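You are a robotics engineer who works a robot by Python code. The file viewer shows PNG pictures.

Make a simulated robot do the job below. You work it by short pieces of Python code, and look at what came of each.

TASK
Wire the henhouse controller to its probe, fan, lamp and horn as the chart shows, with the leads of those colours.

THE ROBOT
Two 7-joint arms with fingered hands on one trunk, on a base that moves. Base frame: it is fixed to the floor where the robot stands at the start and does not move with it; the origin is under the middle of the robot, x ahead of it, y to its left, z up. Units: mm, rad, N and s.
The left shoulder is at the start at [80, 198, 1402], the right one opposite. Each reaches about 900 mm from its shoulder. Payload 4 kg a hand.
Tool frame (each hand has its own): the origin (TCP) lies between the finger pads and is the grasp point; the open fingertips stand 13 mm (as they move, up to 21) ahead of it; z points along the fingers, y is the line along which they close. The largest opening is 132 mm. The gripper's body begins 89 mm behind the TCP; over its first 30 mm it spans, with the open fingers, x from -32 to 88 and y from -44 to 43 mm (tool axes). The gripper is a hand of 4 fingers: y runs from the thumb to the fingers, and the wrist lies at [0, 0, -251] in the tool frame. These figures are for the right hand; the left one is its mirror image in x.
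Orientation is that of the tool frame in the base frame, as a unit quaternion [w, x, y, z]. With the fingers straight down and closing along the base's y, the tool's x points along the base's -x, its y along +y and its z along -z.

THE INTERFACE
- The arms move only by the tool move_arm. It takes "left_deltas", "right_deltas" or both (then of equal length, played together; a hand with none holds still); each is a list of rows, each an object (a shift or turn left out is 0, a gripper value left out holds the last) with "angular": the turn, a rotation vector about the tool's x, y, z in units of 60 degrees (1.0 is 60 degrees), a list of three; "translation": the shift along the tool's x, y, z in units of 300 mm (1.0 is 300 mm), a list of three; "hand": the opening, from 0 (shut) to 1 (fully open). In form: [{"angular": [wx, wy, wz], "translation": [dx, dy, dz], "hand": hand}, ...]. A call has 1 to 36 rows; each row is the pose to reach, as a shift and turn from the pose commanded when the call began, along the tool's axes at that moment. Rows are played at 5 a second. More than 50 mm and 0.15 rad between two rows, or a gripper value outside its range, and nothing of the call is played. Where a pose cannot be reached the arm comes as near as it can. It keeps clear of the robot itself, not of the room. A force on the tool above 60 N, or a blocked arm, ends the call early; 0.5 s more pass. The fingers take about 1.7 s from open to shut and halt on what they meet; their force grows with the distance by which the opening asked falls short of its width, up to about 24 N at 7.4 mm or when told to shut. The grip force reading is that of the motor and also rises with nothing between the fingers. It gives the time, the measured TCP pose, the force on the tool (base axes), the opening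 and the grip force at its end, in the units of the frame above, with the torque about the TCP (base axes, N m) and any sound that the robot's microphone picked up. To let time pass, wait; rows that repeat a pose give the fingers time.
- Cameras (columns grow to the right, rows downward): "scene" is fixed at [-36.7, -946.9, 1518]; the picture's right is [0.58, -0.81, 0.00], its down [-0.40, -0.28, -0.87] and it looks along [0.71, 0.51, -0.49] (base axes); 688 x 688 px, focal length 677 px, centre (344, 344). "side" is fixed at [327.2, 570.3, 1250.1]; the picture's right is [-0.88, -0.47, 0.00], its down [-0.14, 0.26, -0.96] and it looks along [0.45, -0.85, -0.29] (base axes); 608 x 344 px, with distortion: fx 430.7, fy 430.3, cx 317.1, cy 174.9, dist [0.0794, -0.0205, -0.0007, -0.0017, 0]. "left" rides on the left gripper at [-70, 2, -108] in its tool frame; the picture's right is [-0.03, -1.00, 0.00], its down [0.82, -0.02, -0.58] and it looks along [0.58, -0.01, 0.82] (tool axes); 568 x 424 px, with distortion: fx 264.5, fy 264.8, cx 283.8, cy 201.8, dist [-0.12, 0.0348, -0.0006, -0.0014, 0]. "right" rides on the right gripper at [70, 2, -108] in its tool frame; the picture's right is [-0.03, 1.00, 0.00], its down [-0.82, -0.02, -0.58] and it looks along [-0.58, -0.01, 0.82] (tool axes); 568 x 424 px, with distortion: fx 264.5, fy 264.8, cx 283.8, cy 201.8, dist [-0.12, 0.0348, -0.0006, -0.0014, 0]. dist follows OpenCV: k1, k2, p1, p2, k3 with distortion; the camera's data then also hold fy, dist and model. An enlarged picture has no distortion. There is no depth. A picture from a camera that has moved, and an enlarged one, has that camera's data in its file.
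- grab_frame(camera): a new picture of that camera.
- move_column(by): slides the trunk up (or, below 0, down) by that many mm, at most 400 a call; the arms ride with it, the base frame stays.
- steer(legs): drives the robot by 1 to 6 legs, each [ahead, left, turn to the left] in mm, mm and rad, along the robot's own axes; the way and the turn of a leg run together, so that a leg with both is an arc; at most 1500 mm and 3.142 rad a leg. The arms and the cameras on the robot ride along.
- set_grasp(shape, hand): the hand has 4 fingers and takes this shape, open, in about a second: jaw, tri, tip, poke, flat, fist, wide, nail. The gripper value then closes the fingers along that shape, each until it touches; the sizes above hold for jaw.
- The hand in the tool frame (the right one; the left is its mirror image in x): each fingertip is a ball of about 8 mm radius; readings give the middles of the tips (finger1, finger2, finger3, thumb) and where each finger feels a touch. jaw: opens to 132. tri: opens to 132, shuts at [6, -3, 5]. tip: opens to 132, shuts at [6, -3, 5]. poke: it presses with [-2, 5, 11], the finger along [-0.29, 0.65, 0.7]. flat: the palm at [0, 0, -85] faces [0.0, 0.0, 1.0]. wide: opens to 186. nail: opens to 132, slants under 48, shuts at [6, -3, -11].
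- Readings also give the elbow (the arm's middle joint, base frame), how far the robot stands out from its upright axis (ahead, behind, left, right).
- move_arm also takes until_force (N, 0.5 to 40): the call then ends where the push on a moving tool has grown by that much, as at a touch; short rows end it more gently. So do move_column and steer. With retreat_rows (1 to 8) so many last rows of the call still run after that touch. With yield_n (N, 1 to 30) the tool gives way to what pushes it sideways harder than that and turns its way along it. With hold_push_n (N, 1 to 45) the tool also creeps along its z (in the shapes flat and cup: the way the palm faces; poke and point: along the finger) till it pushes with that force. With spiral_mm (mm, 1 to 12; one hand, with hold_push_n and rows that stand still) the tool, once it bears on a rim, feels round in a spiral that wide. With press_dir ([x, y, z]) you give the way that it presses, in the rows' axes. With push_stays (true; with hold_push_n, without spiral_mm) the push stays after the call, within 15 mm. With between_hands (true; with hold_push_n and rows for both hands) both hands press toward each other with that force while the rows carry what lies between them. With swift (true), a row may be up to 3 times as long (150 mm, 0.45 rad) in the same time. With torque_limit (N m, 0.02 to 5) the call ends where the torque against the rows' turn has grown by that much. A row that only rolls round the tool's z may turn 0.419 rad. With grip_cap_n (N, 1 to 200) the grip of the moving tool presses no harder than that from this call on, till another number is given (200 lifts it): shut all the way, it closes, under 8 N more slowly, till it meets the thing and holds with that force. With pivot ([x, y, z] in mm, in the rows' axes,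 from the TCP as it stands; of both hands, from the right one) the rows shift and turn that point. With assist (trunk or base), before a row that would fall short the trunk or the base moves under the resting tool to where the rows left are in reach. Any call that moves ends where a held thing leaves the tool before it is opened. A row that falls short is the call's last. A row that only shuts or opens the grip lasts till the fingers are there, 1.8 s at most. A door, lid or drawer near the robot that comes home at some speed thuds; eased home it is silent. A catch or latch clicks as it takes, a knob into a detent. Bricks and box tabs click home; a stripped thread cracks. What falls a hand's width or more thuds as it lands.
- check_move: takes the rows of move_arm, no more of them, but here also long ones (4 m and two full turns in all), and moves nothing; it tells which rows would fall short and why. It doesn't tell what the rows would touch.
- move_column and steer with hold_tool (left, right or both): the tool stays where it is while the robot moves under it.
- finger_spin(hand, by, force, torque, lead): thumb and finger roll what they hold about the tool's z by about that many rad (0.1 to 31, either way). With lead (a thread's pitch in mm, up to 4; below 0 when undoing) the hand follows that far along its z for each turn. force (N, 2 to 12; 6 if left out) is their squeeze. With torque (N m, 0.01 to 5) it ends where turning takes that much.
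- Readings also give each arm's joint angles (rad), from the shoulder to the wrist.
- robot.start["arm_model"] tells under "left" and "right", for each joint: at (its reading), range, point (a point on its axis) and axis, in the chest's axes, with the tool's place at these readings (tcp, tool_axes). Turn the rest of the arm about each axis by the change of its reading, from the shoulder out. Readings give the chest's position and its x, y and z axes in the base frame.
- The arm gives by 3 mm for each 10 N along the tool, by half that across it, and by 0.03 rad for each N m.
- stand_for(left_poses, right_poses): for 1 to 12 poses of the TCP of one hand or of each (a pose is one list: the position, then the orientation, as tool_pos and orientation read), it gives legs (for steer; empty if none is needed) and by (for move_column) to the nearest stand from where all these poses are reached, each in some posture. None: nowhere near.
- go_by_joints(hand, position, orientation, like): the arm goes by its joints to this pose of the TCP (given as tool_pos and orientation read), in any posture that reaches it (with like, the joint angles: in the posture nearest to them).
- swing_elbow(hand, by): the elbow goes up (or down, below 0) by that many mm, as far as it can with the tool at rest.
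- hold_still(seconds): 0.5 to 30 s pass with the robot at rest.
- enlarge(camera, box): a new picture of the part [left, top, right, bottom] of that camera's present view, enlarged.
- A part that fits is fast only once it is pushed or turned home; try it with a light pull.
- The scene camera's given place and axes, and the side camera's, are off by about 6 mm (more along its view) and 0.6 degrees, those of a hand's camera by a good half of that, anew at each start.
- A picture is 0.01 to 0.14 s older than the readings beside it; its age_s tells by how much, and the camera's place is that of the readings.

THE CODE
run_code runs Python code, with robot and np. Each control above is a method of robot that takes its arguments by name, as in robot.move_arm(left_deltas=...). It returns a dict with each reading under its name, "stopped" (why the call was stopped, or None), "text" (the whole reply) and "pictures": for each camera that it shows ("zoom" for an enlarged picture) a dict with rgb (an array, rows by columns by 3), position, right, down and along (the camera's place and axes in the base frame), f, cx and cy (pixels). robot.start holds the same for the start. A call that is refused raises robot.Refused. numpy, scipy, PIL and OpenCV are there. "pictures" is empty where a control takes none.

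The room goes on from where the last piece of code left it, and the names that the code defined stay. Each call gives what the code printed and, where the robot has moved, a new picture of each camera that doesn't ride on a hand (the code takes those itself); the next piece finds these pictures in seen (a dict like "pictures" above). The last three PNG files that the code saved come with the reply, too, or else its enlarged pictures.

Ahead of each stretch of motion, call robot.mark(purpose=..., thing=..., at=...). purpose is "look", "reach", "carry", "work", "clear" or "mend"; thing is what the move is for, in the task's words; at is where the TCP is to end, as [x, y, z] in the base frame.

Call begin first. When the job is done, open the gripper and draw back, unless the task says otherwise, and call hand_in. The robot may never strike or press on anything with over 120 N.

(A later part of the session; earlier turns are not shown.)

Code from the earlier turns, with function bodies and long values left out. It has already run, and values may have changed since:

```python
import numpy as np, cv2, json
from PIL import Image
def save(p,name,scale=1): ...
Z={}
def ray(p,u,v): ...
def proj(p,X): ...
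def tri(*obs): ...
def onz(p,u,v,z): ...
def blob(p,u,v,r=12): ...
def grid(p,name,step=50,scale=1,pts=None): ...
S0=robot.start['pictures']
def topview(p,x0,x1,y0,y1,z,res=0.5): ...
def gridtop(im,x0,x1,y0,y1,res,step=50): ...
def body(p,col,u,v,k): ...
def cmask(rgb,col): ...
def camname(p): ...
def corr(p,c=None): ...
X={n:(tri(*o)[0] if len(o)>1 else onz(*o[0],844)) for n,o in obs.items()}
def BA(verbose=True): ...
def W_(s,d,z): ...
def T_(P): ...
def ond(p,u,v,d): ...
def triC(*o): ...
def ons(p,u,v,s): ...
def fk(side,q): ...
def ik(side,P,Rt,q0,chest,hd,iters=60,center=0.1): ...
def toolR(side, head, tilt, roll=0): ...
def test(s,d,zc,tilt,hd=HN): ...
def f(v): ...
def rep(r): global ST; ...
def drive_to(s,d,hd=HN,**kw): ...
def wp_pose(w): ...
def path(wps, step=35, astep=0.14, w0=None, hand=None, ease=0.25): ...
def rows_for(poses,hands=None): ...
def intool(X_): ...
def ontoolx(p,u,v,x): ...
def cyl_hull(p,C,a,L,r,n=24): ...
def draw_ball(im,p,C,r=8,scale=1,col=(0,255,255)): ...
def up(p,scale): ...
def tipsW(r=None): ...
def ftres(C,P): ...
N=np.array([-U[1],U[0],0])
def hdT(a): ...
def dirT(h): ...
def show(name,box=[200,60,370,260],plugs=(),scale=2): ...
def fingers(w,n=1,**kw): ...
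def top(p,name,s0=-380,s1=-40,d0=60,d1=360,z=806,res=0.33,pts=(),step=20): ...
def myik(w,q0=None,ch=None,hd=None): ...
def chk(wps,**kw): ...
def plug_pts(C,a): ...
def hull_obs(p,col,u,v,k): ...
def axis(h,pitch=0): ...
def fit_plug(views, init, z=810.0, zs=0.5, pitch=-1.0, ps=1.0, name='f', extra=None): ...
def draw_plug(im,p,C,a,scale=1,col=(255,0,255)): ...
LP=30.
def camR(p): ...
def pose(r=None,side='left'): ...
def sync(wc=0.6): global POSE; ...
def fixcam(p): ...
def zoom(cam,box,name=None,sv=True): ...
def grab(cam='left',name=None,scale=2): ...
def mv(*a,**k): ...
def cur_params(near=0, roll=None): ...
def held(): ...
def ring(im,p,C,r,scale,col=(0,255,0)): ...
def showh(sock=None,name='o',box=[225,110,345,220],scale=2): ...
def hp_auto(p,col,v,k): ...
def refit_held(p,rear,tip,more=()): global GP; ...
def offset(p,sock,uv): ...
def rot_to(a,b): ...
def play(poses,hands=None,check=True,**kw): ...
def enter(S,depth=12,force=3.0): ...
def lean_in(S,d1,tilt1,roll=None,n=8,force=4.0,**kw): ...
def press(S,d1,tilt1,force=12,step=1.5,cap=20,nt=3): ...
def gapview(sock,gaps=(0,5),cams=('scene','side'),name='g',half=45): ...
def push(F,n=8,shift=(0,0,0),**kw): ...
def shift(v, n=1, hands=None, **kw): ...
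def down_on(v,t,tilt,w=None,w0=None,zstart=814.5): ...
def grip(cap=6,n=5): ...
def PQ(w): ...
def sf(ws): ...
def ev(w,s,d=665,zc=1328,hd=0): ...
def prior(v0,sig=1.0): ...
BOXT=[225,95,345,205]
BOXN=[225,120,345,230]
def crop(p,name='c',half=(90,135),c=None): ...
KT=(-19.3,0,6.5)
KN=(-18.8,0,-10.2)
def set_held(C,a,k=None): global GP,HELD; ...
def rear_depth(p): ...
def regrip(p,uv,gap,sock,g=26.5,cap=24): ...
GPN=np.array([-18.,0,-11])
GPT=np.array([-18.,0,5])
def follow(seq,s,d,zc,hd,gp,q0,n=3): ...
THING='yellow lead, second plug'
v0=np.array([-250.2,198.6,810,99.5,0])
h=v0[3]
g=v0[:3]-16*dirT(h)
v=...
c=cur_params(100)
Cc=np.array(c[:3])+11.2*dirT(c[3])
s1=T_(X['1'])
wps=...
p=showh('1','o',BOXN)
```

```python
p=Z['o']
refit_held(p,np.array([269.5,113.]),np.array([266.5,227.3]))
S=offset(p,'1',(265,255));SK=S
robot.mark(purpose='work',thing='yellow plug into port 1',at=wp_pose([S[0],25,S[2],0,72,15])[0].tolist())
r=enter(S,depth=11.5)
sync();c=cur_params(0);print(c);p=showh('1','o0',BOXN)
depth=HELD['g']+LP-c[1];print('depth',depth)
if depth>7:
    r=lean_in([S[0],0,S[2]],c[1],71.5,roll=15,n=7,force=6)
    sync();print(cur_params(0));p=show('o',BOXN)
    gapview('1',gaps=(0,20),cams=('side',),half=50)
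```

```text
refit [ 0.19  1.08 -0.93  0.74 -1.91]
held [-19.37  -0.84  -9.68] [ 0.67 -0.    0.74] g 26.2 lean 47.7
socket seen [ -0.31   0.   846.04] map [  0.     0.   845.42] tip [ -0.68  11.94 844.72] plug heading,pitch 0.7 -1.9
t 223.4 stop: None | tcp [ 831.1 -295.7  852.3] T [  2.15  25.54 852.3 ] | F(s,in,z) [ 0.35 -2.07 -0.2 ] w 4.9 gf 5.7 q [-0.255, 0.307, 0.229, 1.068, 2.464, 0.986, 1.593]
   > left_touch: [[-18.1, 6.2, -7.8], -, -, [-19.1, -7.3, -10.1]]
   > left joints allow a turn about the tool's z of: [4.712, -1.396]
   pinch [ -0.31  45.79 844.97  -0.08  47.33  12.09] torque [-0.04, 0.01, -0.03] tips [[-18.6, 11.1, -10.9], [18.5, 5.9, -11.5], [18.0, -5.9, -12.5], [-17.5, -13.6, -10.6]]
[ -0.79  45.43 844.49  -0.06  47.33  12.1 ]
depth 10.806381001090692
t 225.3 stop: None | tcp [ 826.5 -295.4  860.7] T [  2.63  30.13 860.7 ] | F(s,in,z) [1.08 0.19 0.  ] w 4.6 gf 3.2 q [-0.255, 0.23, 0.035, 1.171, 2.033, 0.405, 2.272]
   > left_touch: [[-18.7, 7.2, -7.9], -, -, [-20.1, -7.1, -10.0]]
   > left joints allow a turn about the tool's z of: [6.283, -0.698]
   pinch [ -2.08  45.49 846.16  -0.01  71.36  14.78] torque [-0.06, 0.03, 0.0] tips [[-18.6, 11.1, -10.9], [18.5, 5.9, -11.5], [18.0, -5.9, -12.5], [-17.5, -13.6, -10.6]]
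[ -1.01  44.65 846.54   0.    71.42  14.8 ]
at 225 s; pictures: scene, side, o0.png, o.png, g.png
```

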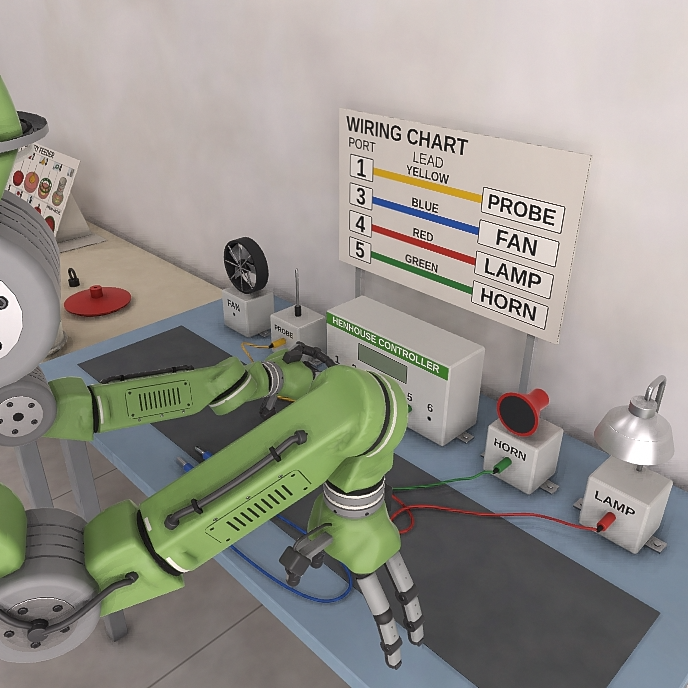

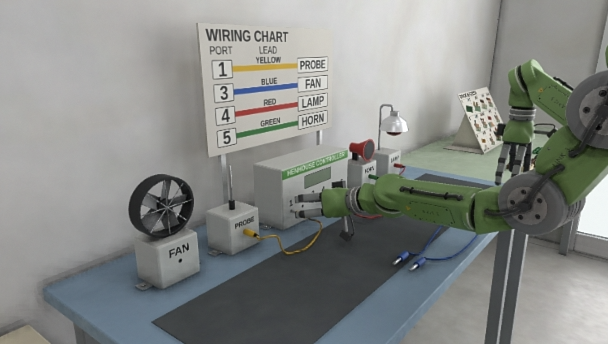

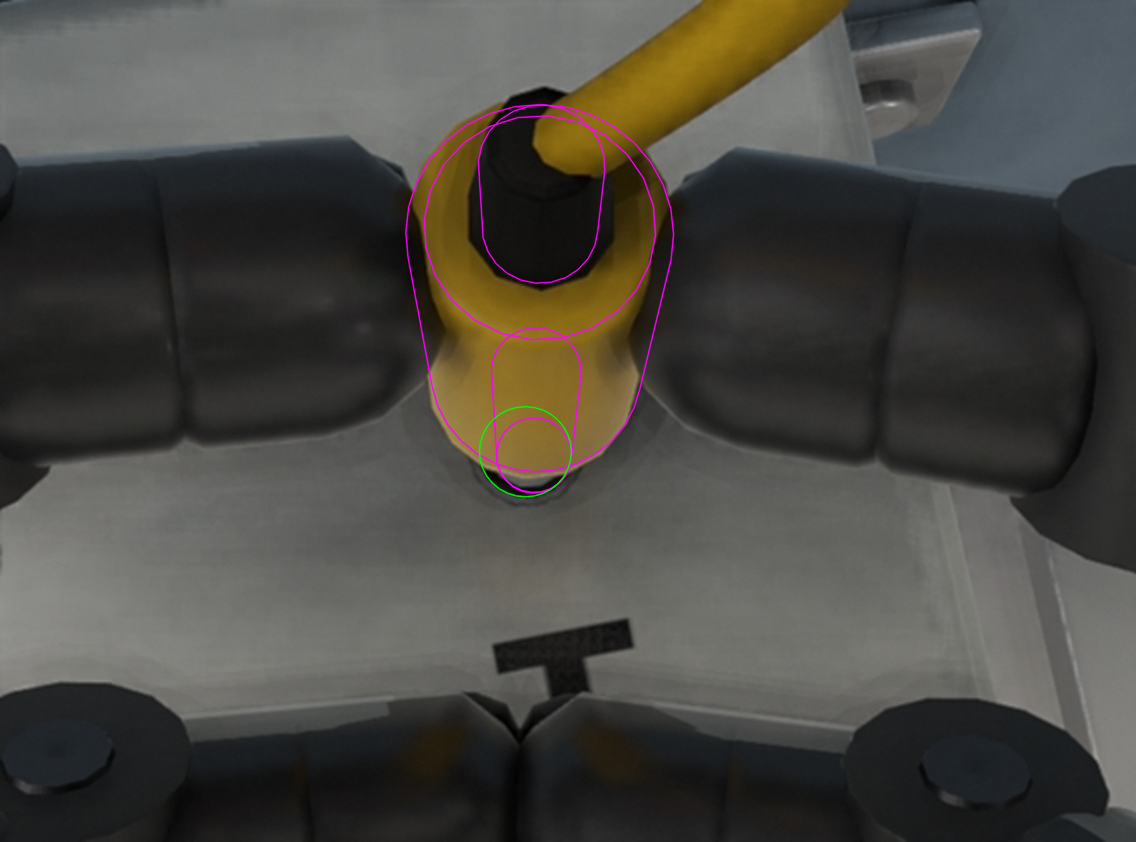

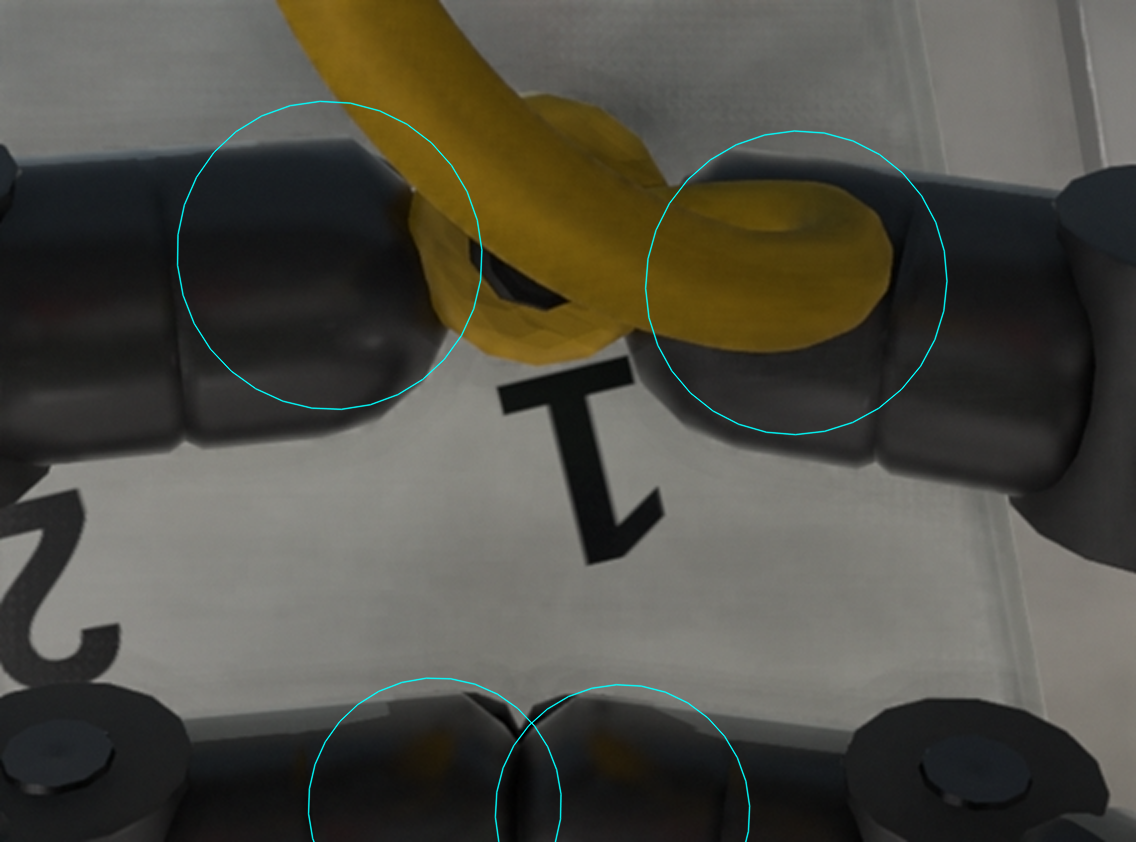

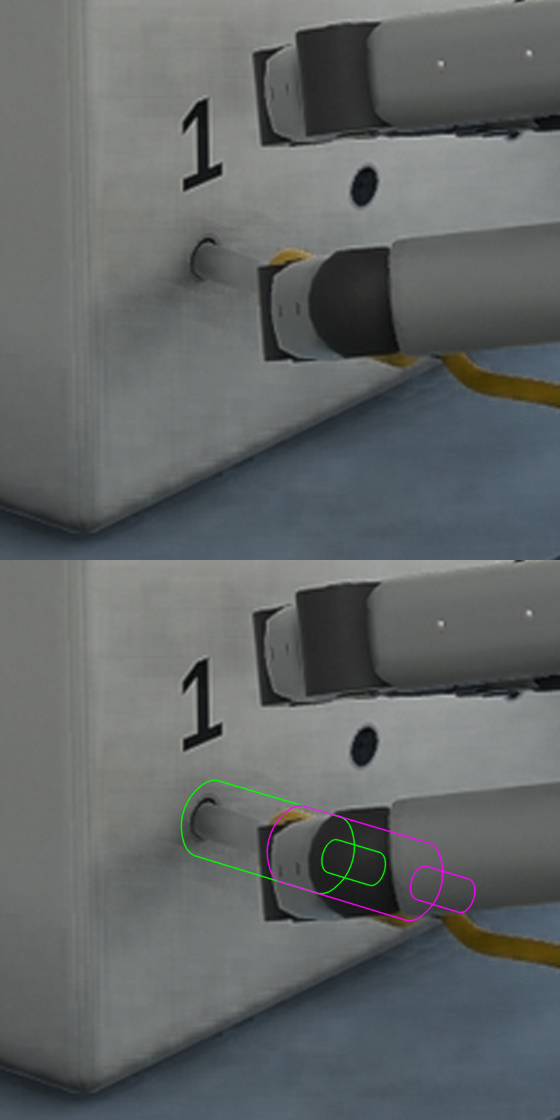

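```python
fingers(0,n=3,grip_cap_n=24)
r=push(21,18,shift=(0.8,0,0.7))
print(r.get('heard'))
sync();print(cur_params(0));p=show('o',BOXN)
gapview('1',gaps=(0,5),cams=('side',),half=50)
```

```text
t 226.0 stop: None | tcp [ 826.4 -295.3  860.7] T [  2.55  30.24 860.7 ] | F(s,in,z) [ 1.33 -0.68 -0.2 ] w 3.6 gf 10.4 q [-0.255, 0.23, 0.037, 1.171, 2.035, 0.407, 2.271]
   > left_touch: [[-19.2, 6.0, -6.6], -, -, [-19.6, -7.1, -9.3]]
   > left joints allow a turn about the tool's z of: [6.283, -0.698]
   tips [[-18.6, 12.9, -10.5], [17.8, 4.4, -11.4], [18.0, -5.9, -12.5], [-17.9, -12.0, -11.3]]
t 229.8 stop: None | tcp [ 852.4 -302.5  860.5] T [  5.26   3.4  860.5 ] | F(s,in,z) [ -0.8  -19.62   5.7 ] w 4.9 gf 24.3 q [-0.243, 0.358, -0.012, 1.044, 1.972, 0.367, 2.351]
   > left_touch: [[-19.7, 5.9, -6.8], -, -, [-20.8, -7.3, -7.9]]
   > left joints allow a turn about the tool's z of: [6.283, -0.524]
   > heard: snap
   pinch [  0.35  18.82 846.08  -0.46  71.01  15.18] torque [0.13, 0.41, 0.05] tips [[-18.4, 11.6, -11.8], [18.3, 3.9, -11.3], [18.1, -5.0, -12.2], [-18.4, -11.7, -12.5]]
snap
[  0.21  19.52 846.72  -0.45  71.01  15.19]
at 230 s; pictures: scene, side, o.png, g.png
```

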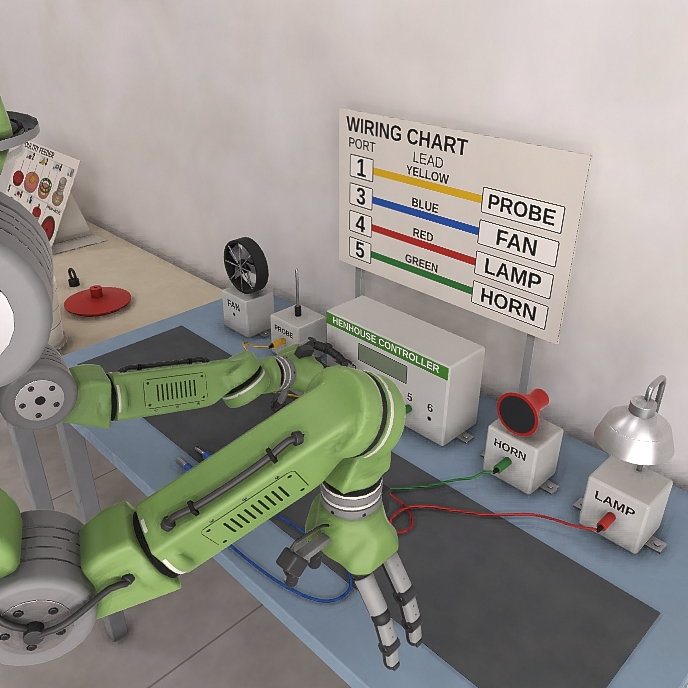

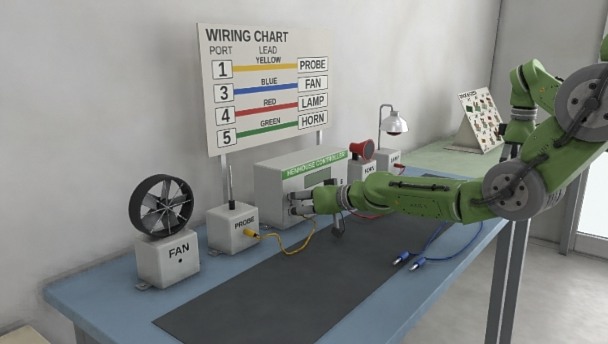

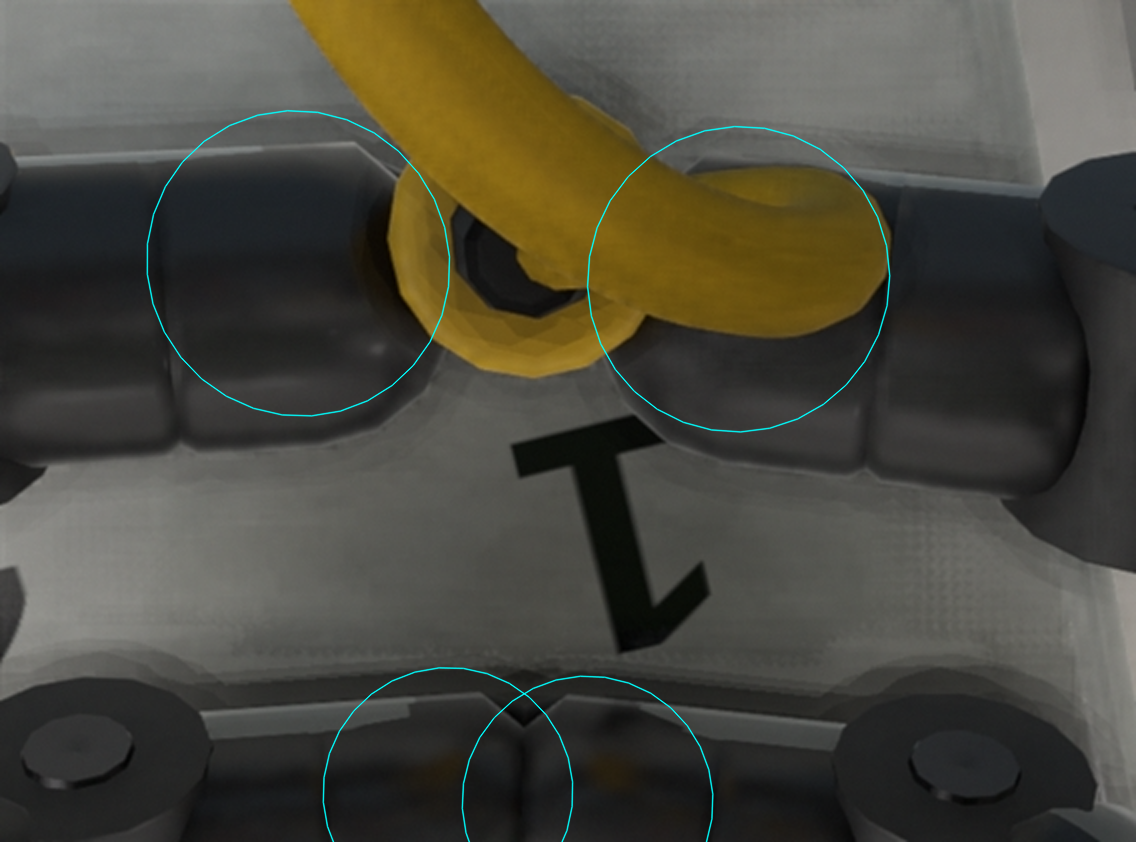

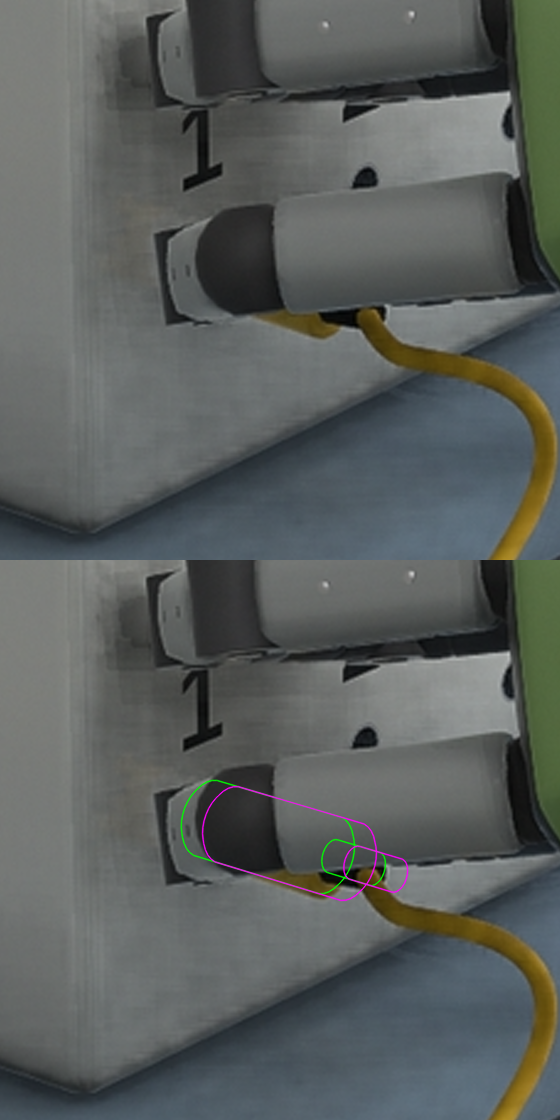

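```python
P,Rm=pose()
robot.mark(purpose='work',thing='yellow plug in port 1',at=(P-N*2).tolist())
r=shift((0,17,-0.5),4)
gapview('1',gaps=(0,5),cams=('side',),half=50)
q=corr(S0['side']);c=proj(q,W_(18,325,810));print(c)
p=zoom('side',[c[0]-51,c[1]-29,c[0]+51,c[1]+29],'bs',False)
im=up(p,2)
draw_plug(im,corr(p),W_(17.9,305.6,810),axis(90,0),2);draw_plug(im,corr(p),W_(18.8,344.1,807.8),axis(88,0),2);Image.fromarray(im).save('bs.png')
GP=GPT.copy();sync()
wps=[[3,38,868,0,65,13],[8,85,888,8,55,6],[15,170,895,35,46,0],[30,280,872,78,44,0],[34,305.6,838,89,44,0],[28,305.6,812,90,44,0]]
chk(wps);GP=GPN.copy()
```

```text
t 230.9 stop: None | tcp [ 848.8 -301.5  863.6] T [  4.88   7.12 863.6 ] | F(s,in,z) [0.04 5.69 0.7 ] w 1.8 gf 23.7 q [-0.243, 0.311, 0.005, 1.096, 1.981, 0.367, 2.34]
   > left_touch: [[-20.3, 7.0, -4.9], -, -, [-20.9, -5.5, -8.4]]
   > left joints allow a turn about the tool's z of: [6.283, -0.698]
   pinch [ -0.02  22.31 848.94  -0.38  71.87  14.99] torque [-0.01, -0.06, -0.07] tips [[-18.1, 11.4, -9.6], [18.3, 3.9, -11.3], [18.1, -5.0, -12.2], [-18.7, -10.2, -11.1]]
[411.77 258.56]
16 every row is in reach
at 231 s; pictures: scene, side, g.png, bs.png
```

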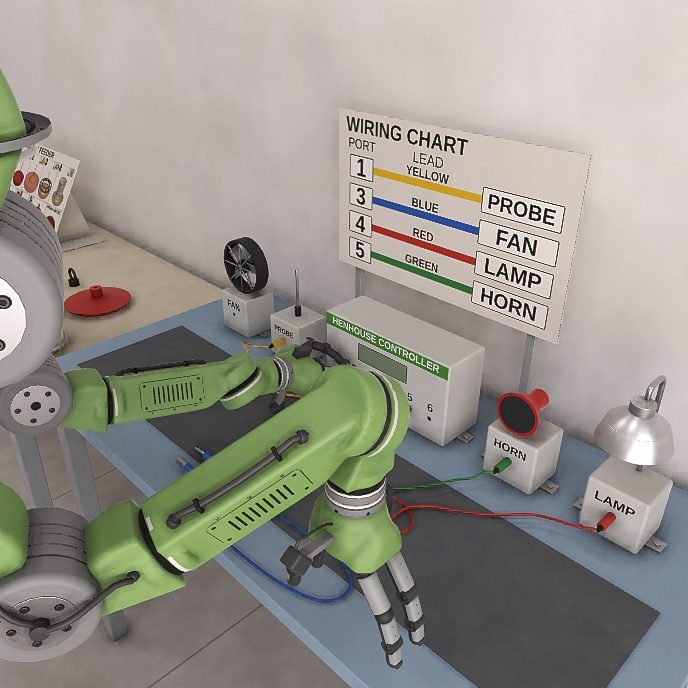

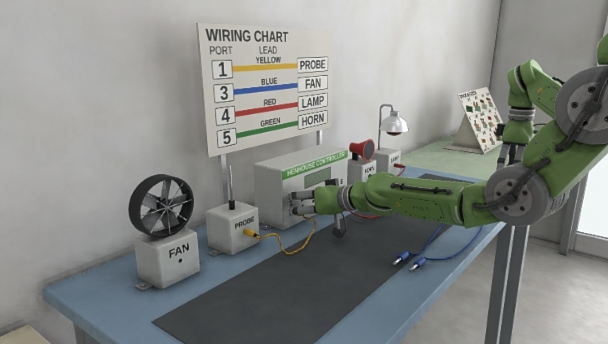

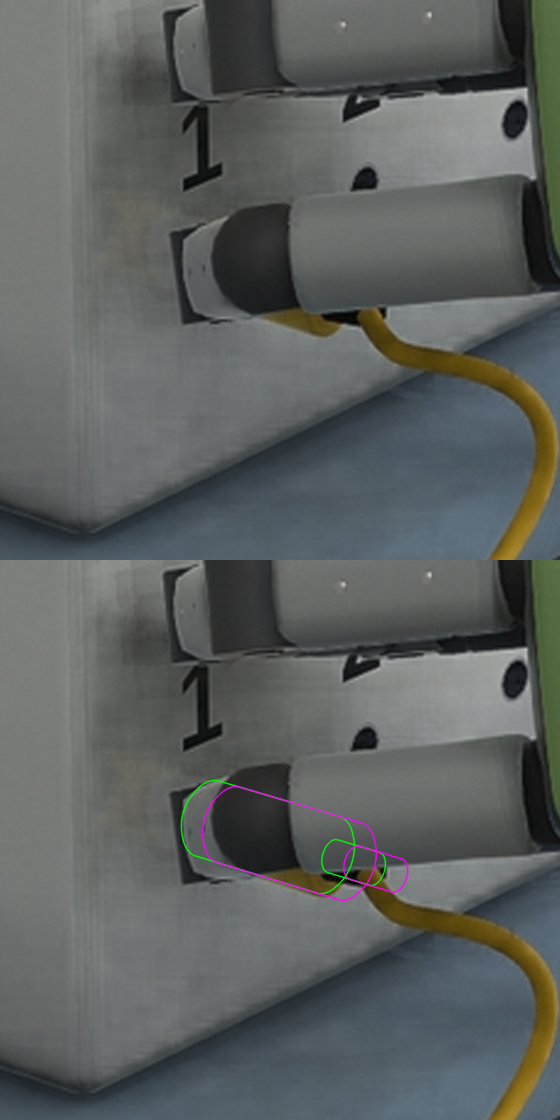

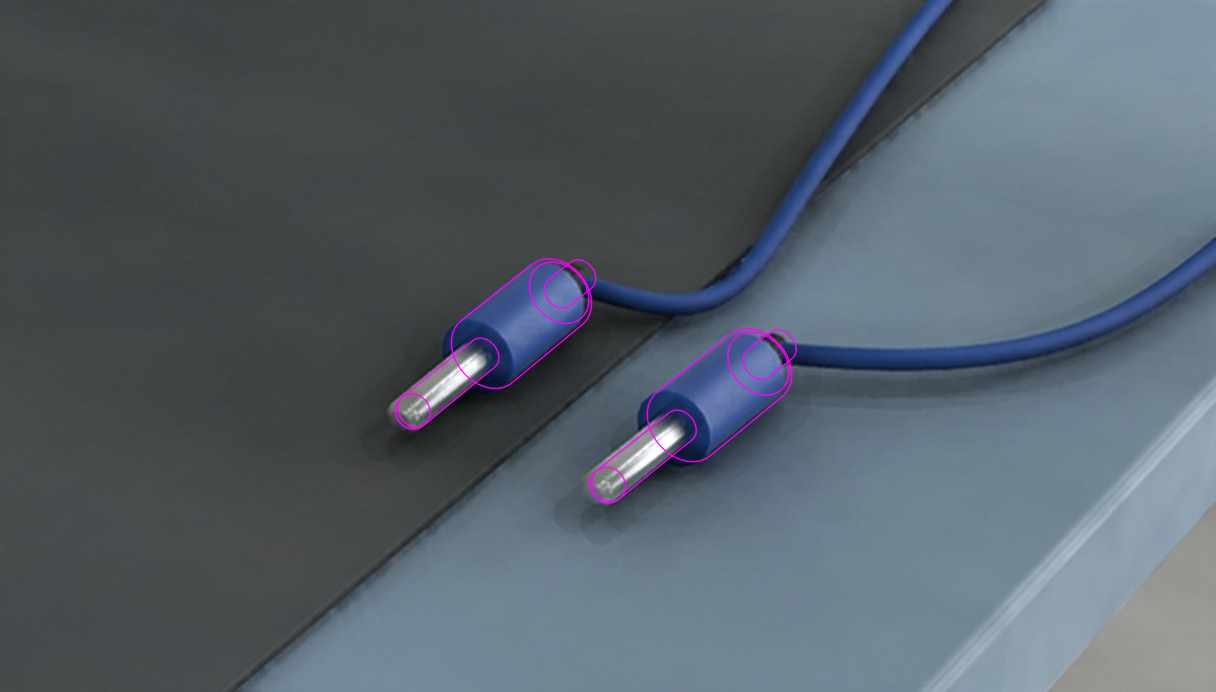

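```python
wps=[[4,38,870,0,65,13],[8,85,892,8,55,6],[15,165,905,33,46,0]]
robot.mark(purpose='clear',thing='yellow plug in port 1',at=wp_pose(wps[-1])[0].tolist())
fingers(23,grip_cap_n=6)
mv(wps)
THING='blue lead, first plug'
GP=GPT.copy();KK=KT
vB1=np.array([17.2,305.3,810,90,0]);g=vB1[:3]-16*dirT(90)
wps=[[27,270,878,72,44.5,0],[g[0],g[1],838,88,44,0]]
robot.mark(purpose='reach',thing=THING,at=wp_pose(wps[-1])[0].tolist())
rep(robot.set_grasp(shape='tip',hand='left'))
mv(wps,hand=(1,21/132),step=20,astep=0.11)
sync();p=show('pre',[150,0,420,220],plugs=[(W_(*vB1[:3]),axis(90,0))])
```

```text
t 232.8 stop: None | tcp [ 847.3 -301.5  864.7] T [  5.13   8.6  864.7 ] | F(s,in,z) [-0.02  0.1  -0.9 ] w 22.3 gf 0.0 q [-0.243, 0.309, 0.009, 1.096, 1.986, 0.367, 2.334]
   > left joints allow a turn about the tool's z of: [6.283, -0.698]
   tips [[-18.4, 19.6, -11.0], [18.5, 19.2, -10.9], [17.5, -19.3, -10.9], [-18.1, -20.2, -11.4]]
t 235.3 stop: None | tcp [ 709.3 -277.2  907.8] T [  4.49 148.72 907.8 ] | F(s,in,z) [ 0.06  0.21 -0.3 ] w 22.2 gf 0.1 q [-0.463, 0.012, 0.438, 1.419, 1.963, 1.696, 2.021]
   > left joints allow a turn about the tool's z of: [5.236, -1.047]
   pinch [ 15.77 165.76 902.6   33.51  45.69  -0.  ] rows 8
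t 236.2 stop: None | tcp [ 709.3 -277.2  907.9] T [  4.49 148.72 907.9 ] | F(s,in,z) [-0.54  0.21  0.5 ] w 124.0 gf 0.0 q [-0.464, 0.012, 0.438, 1.419, 1.963, 1.696, 2.021]
t 239.0 stop: None | tcp [ 550.7 -268.1  856.3] T [ 22.3  306.58 856.3 ] | F(s,in,z) [-0.75 -0.33 -0.7 ] w 21.1 gf 0.2 q [-0.668, 0.091, 0.499, 1.066, 1.204, 2.793, 2.304]
   > left joints allow a turn about the tool's z of: [5.934, -0.698]
   pinch [ 31.67 306.93 840.14  88.02  44.36   0.12] rows 11
at 239 s; pictures: scene, side, pre.png
```

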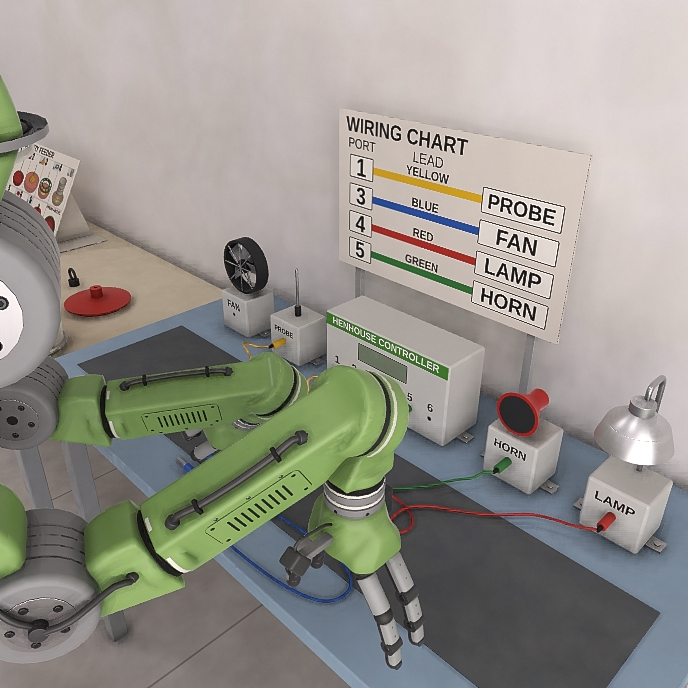

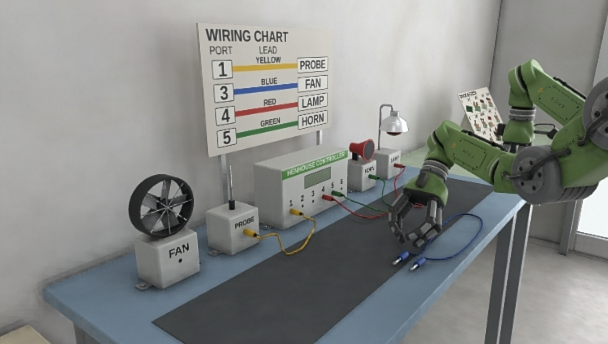

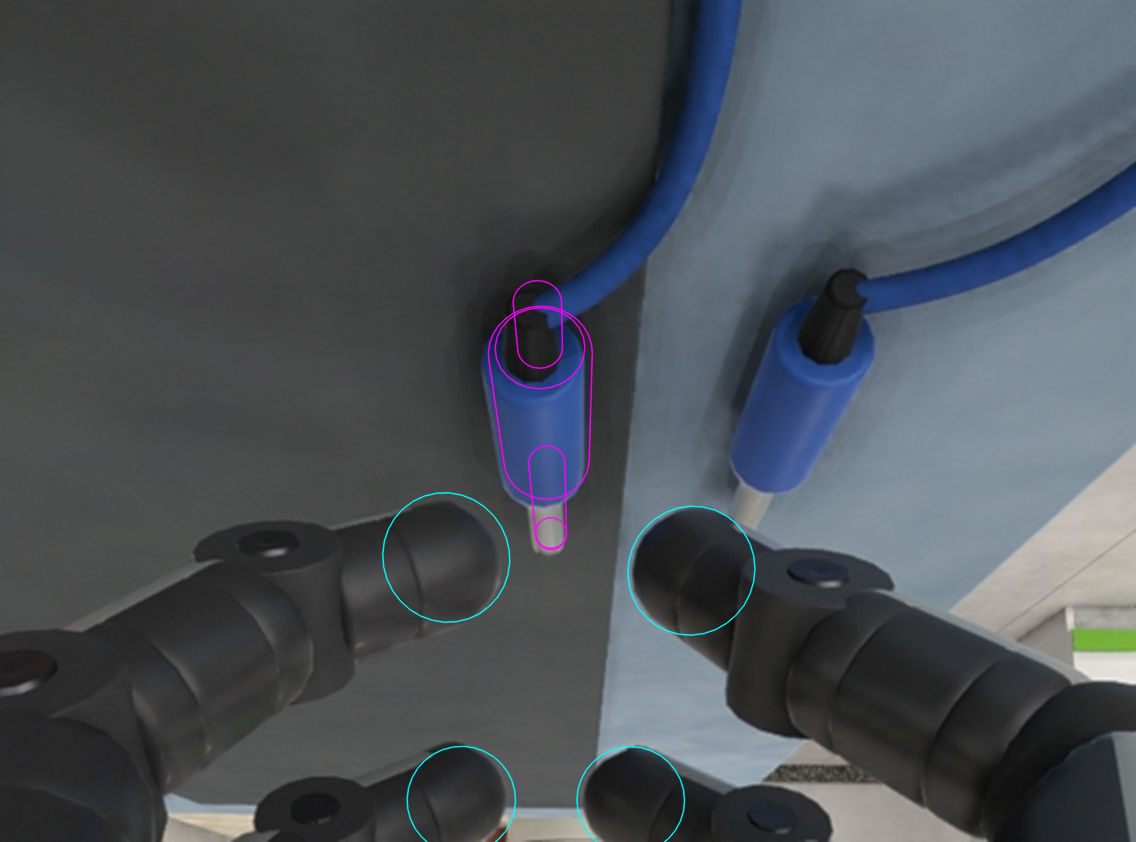

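```python
p=Z['pre']
v=fit_plug([(p,None,{'rear':np.array([266.5,178.]),'tip':np.array([274.,269.])},1)],(vB1[0],vB1[1],90),pitch=-0.3,ps=0.7,zs=0.3,extra=prior((vB1[0],vB1[1],90),2.0))
vB1=v
down_on(v,-10.5,44.5,w=20.5)
p=show('o',BOXT,plugs=[(W_(*v[:3]),axis(v[3],v[4]))])
```

```text
plug [ 15.34 304.54 810.07  90.45   0.02] cost 0.6
t 241.3 stop: stopped in row 7 (left hand): the force on the tool changed by as much as was asked; the commanded pose now lies on the row's line, as far along as the tool got | tcp [ 554.7 -261.3  829.1] T [ 14.92 303.78 829.1 ] | F(s,in,z) [ 0.31 -0.05 -0.3 ] w 20.0 gf 0.1 q [-0.644, 0.185, 0.33, 1.077, 1.332, 2.681, 2.466]
   > left joints allow a turn about the tool's z of: [5.934, -0.524]
   > stopped in row 7 (left hand): the force on the tool changed by as much as was asked; the commanded pose now lies on the row's line, as far along as the tool got
   pinch [ 24.3  303.75 812.94  90.4   44.35   0.12] torque [0.01, 0.03, 0.04] tips [[-18.2, 18.0, 4.9], [18.0, 19.1, 4.8], [18.7, -18.0, 5.2], [-18.3, -18.8, 6.1]]
at [ 25.   303.95 812.75  90.35  44.37   0.09] along -9.7 across -0.5
at 241 s; pictures: scene, side, f.png, o.png
```

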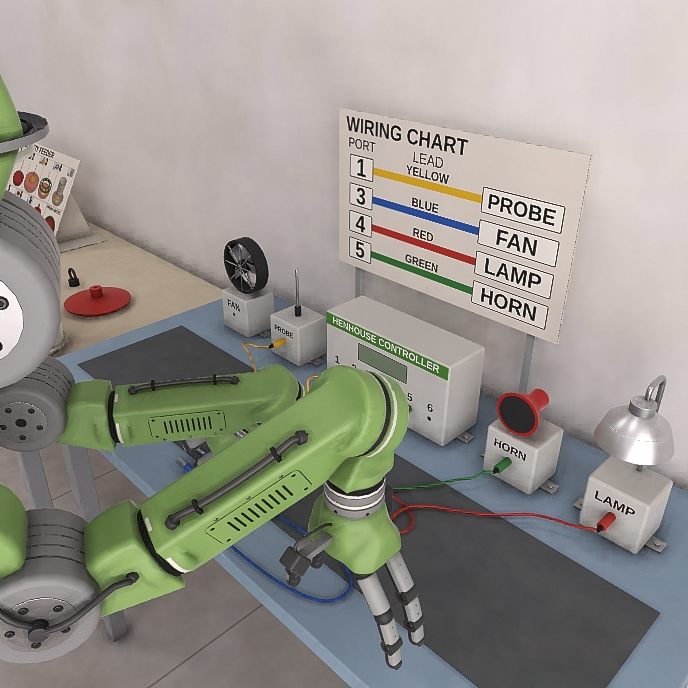

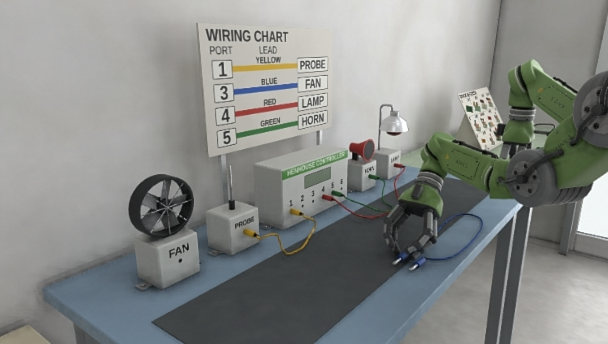

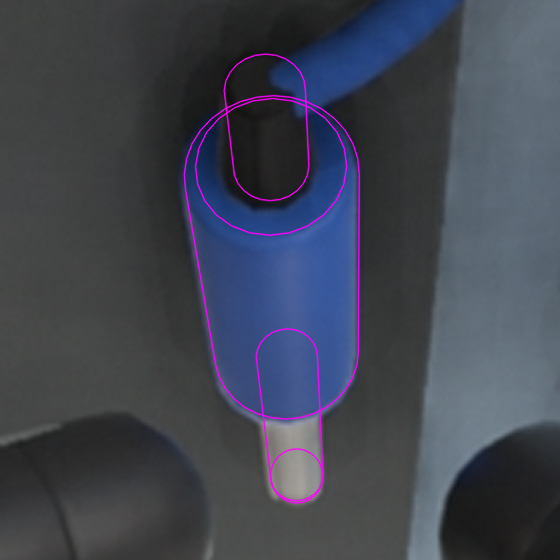

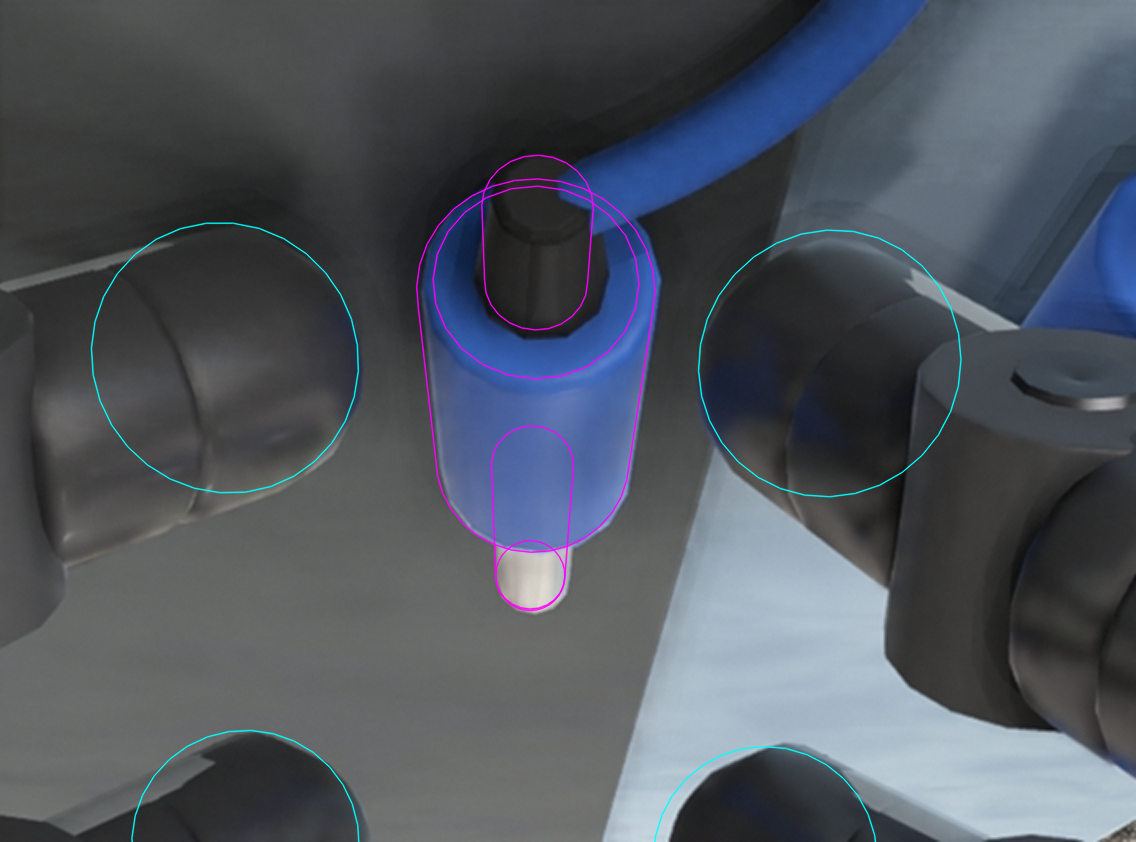

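```python
grip(5)
sync();c=cur_params(90)
Cc=np.array(c[:3])+9.8*dirT(c[3]);set_held(W_(Cc[0],Cc[1],810.1),axis(c[3],0))
p=show('o',[100,60,470,340])
```

```text
t 242.9 stop: None | tcp [ 554.7 -262.9  828.7] T [ 16.5  303.51 828.7 ] | F(s,in,z) [-0.44  0.23  3.  ] w 4.8 gf 5.0 q [-0.644, 0.188, 0.328, 1.077, 1.333, 2.679, 2.47]
   > left_touch: [[-19.8, 8.3, 8.6], -, -, [-19.7, -5.5, 7.0]]
   > left joints allow a turn about the tool's z of: [5.934, -0.524]
   tips [[-18.2, 13.2, 4.9], [17.9, 6.0, 3.9], [17.5, -5.3, 3.4], [-17.4, -11.6, 5.0]]
held [-19.13   0.     6.33] [0.71 0.   0.7 ] g 24.7 lean 44.4
at 243 s; pictures: scene, side, o.png
```

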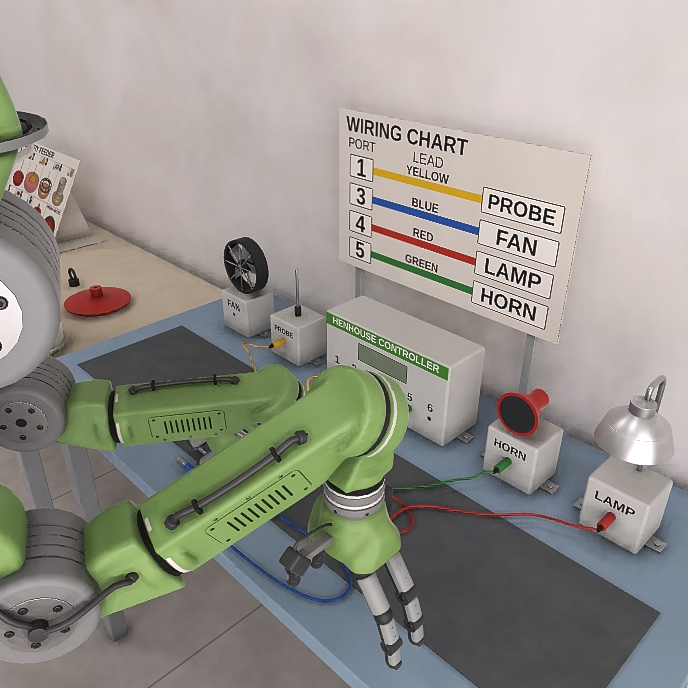

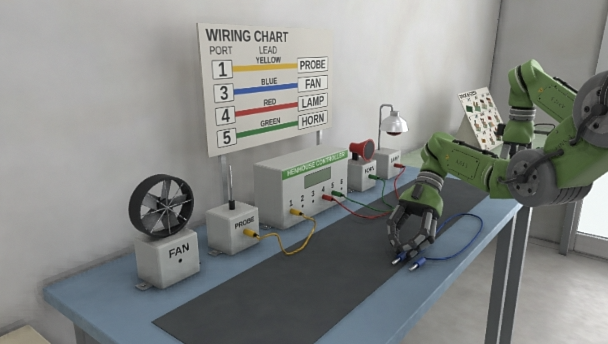

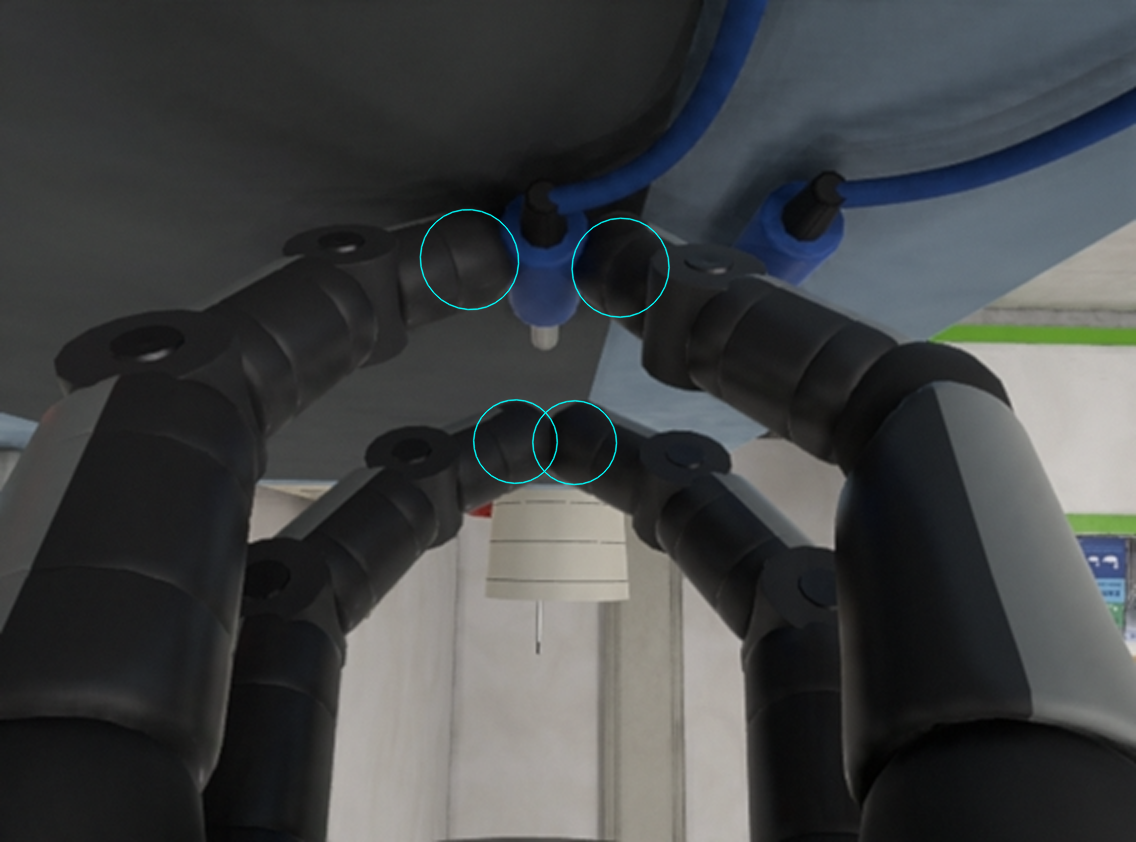

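```python
p=Z['o']
J=[np.array([-18,13,5.])]+[ontoolx(p,u/2,v/2,-27.5)+[9.5,0,0] for u,v in ((340,241),(146,343))]+[np.array([-18,33,-88.])]
print(np.round(J,1))
pts=np.concatenate([np.linspace(J[i],J[i+1],15) for i in range(3)])
def clear(w,sock='4'):
    P,Rm=wp_pose(w);Q=np.array([T_(P+Rm@q) for q in pts]);S_=T_(X[sock])
    rad=np.hypot(Q[:,0]-S_[0],Q[:,2]-S_[2])
    body=np.hypot(np.maximum(rad-7,0),np.maximum(Q[:,1]-30,0));boot=np.hypot(np.maximum(rad-3.5,0),np.maximum(Q[:,1]-40,0))
    cab=np.linalg.norm(Q-np.array([S_[0]-10,45,S_[2]-2]),axis=1)-2
    return np.round([body.min()-9.5,boot.min()-9.5,cab.min()-9.5],1)
for roll in (0,-10,-15,-20,-25,-30):
    print(roll,clear([90,44,845.4,0,45,roll]),clear([90,44,845.4,0,71,roll]),clear([90,22,845.4,0,71,roll]))
s3=T_(X['3'])
carry=[[c[0]+1,c[1]-1,832,c[3]-3,44.5,0],[45,250,862,62,44.5,0],[80,150,868,18,44.5,-3],[89,92,853,1,44.5,-6],[s3[0],67,846,0,44.5,-6]]
for rl in (-15,-20,-25,-30):
    print(rl,end=' ');chk(carry+[[90,44,845.4,0,45,-6],[90,44,845.4,0,71,rl],[90,20,845.4,0,71,rl]],step=35,astep=0.14)
```

```text
[[-18.   13.    5. ]
 [-18.   28.1 -14.4]
 [-18.   40.8 -43.2]
 [-18.   33.  -88. ]]
0 [18.3 15.3  7.3] [19.3 16.   6.7] [6.3 5.4 0.7]
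-10 [19.6 18.1 10.3] [20.  17.7  9. ] [9.1 9.5 5.8]
-15 [20.3 19.4 11.7] [20.5 18.7 10.4] [10.7 11.8  8.3]
-20 [20.8 20.6 12.9] [21.1 19.9 11.7] [12.5 14.2 10.8]
-25 [21.5 21.8 14. ] [21.7 21.  13. ] [14.4 16.6 13.2]
-30 [22.3 22.7 15. ] [22.5 22.2 14.4] [16.2 19.1 15.6]
-15 19 every row is in reach
-20 19 every row is in reach
-25 19 every row is in reach
-30 20 every row is in reach
at 243 s; pictures: scene, side
```

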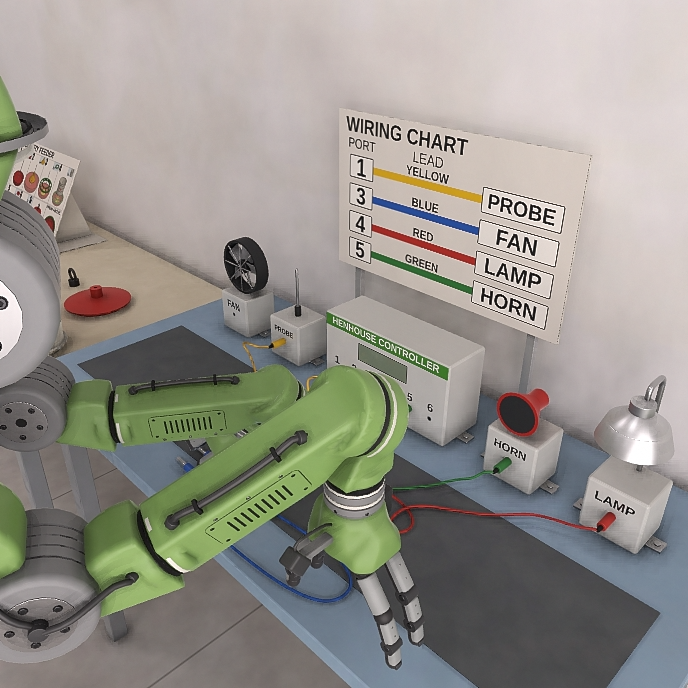

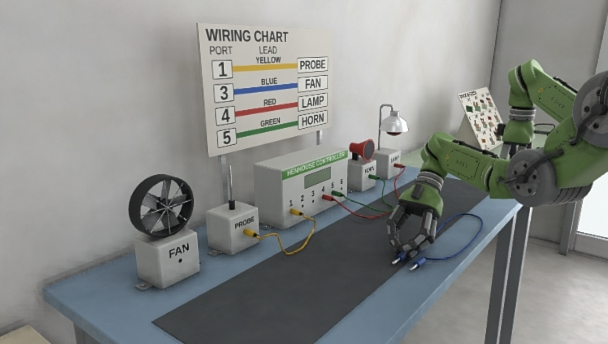

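```python
carry=[[c[0]+1,c[1]-1,832,c[3]-3,44.5,0],[45,250,862,62,44.5,0],[80,150,868,18,44.5,-4],[89,92,853,1,44.5,-8],[s3[0],67,846,0,44.5,-8]]
robot.mark(purpose='carry',thing='blue plug to port 3',at=wp_pose(carry[-1])[0].tolist())
mv(carry,step=28,astep=0.11)
sync()
p=showh('3','o',BOXT);crop(p)
gapview('3',gaps=(41,),cams=('side',),half=70)
```

```text
t 246.8 stop: None | tcp [ 785.8 -373.2  863.6] T [ 86.19  57.1  863.6 ] | F(s,in,z) [-0.18  0.48 -0.5 ] w 3.9 gf 3.1 q [-0.316, 0.246, 0.223, 1.241, 2.724, 1.087, 1.656]
   > left_touch: [[-20.5, 6.7, 7.2], -, -, [-18.9, -5.8, 6.5]]
   > left joints allow a turn about the tool's z of: [4.712, -1.222]
   pinch [ 88.78  66.3  845.86   0.13  44.53  -8.26] rows 17
at 247 s; pictures: scene, side, o.png, c.png, g.png
```

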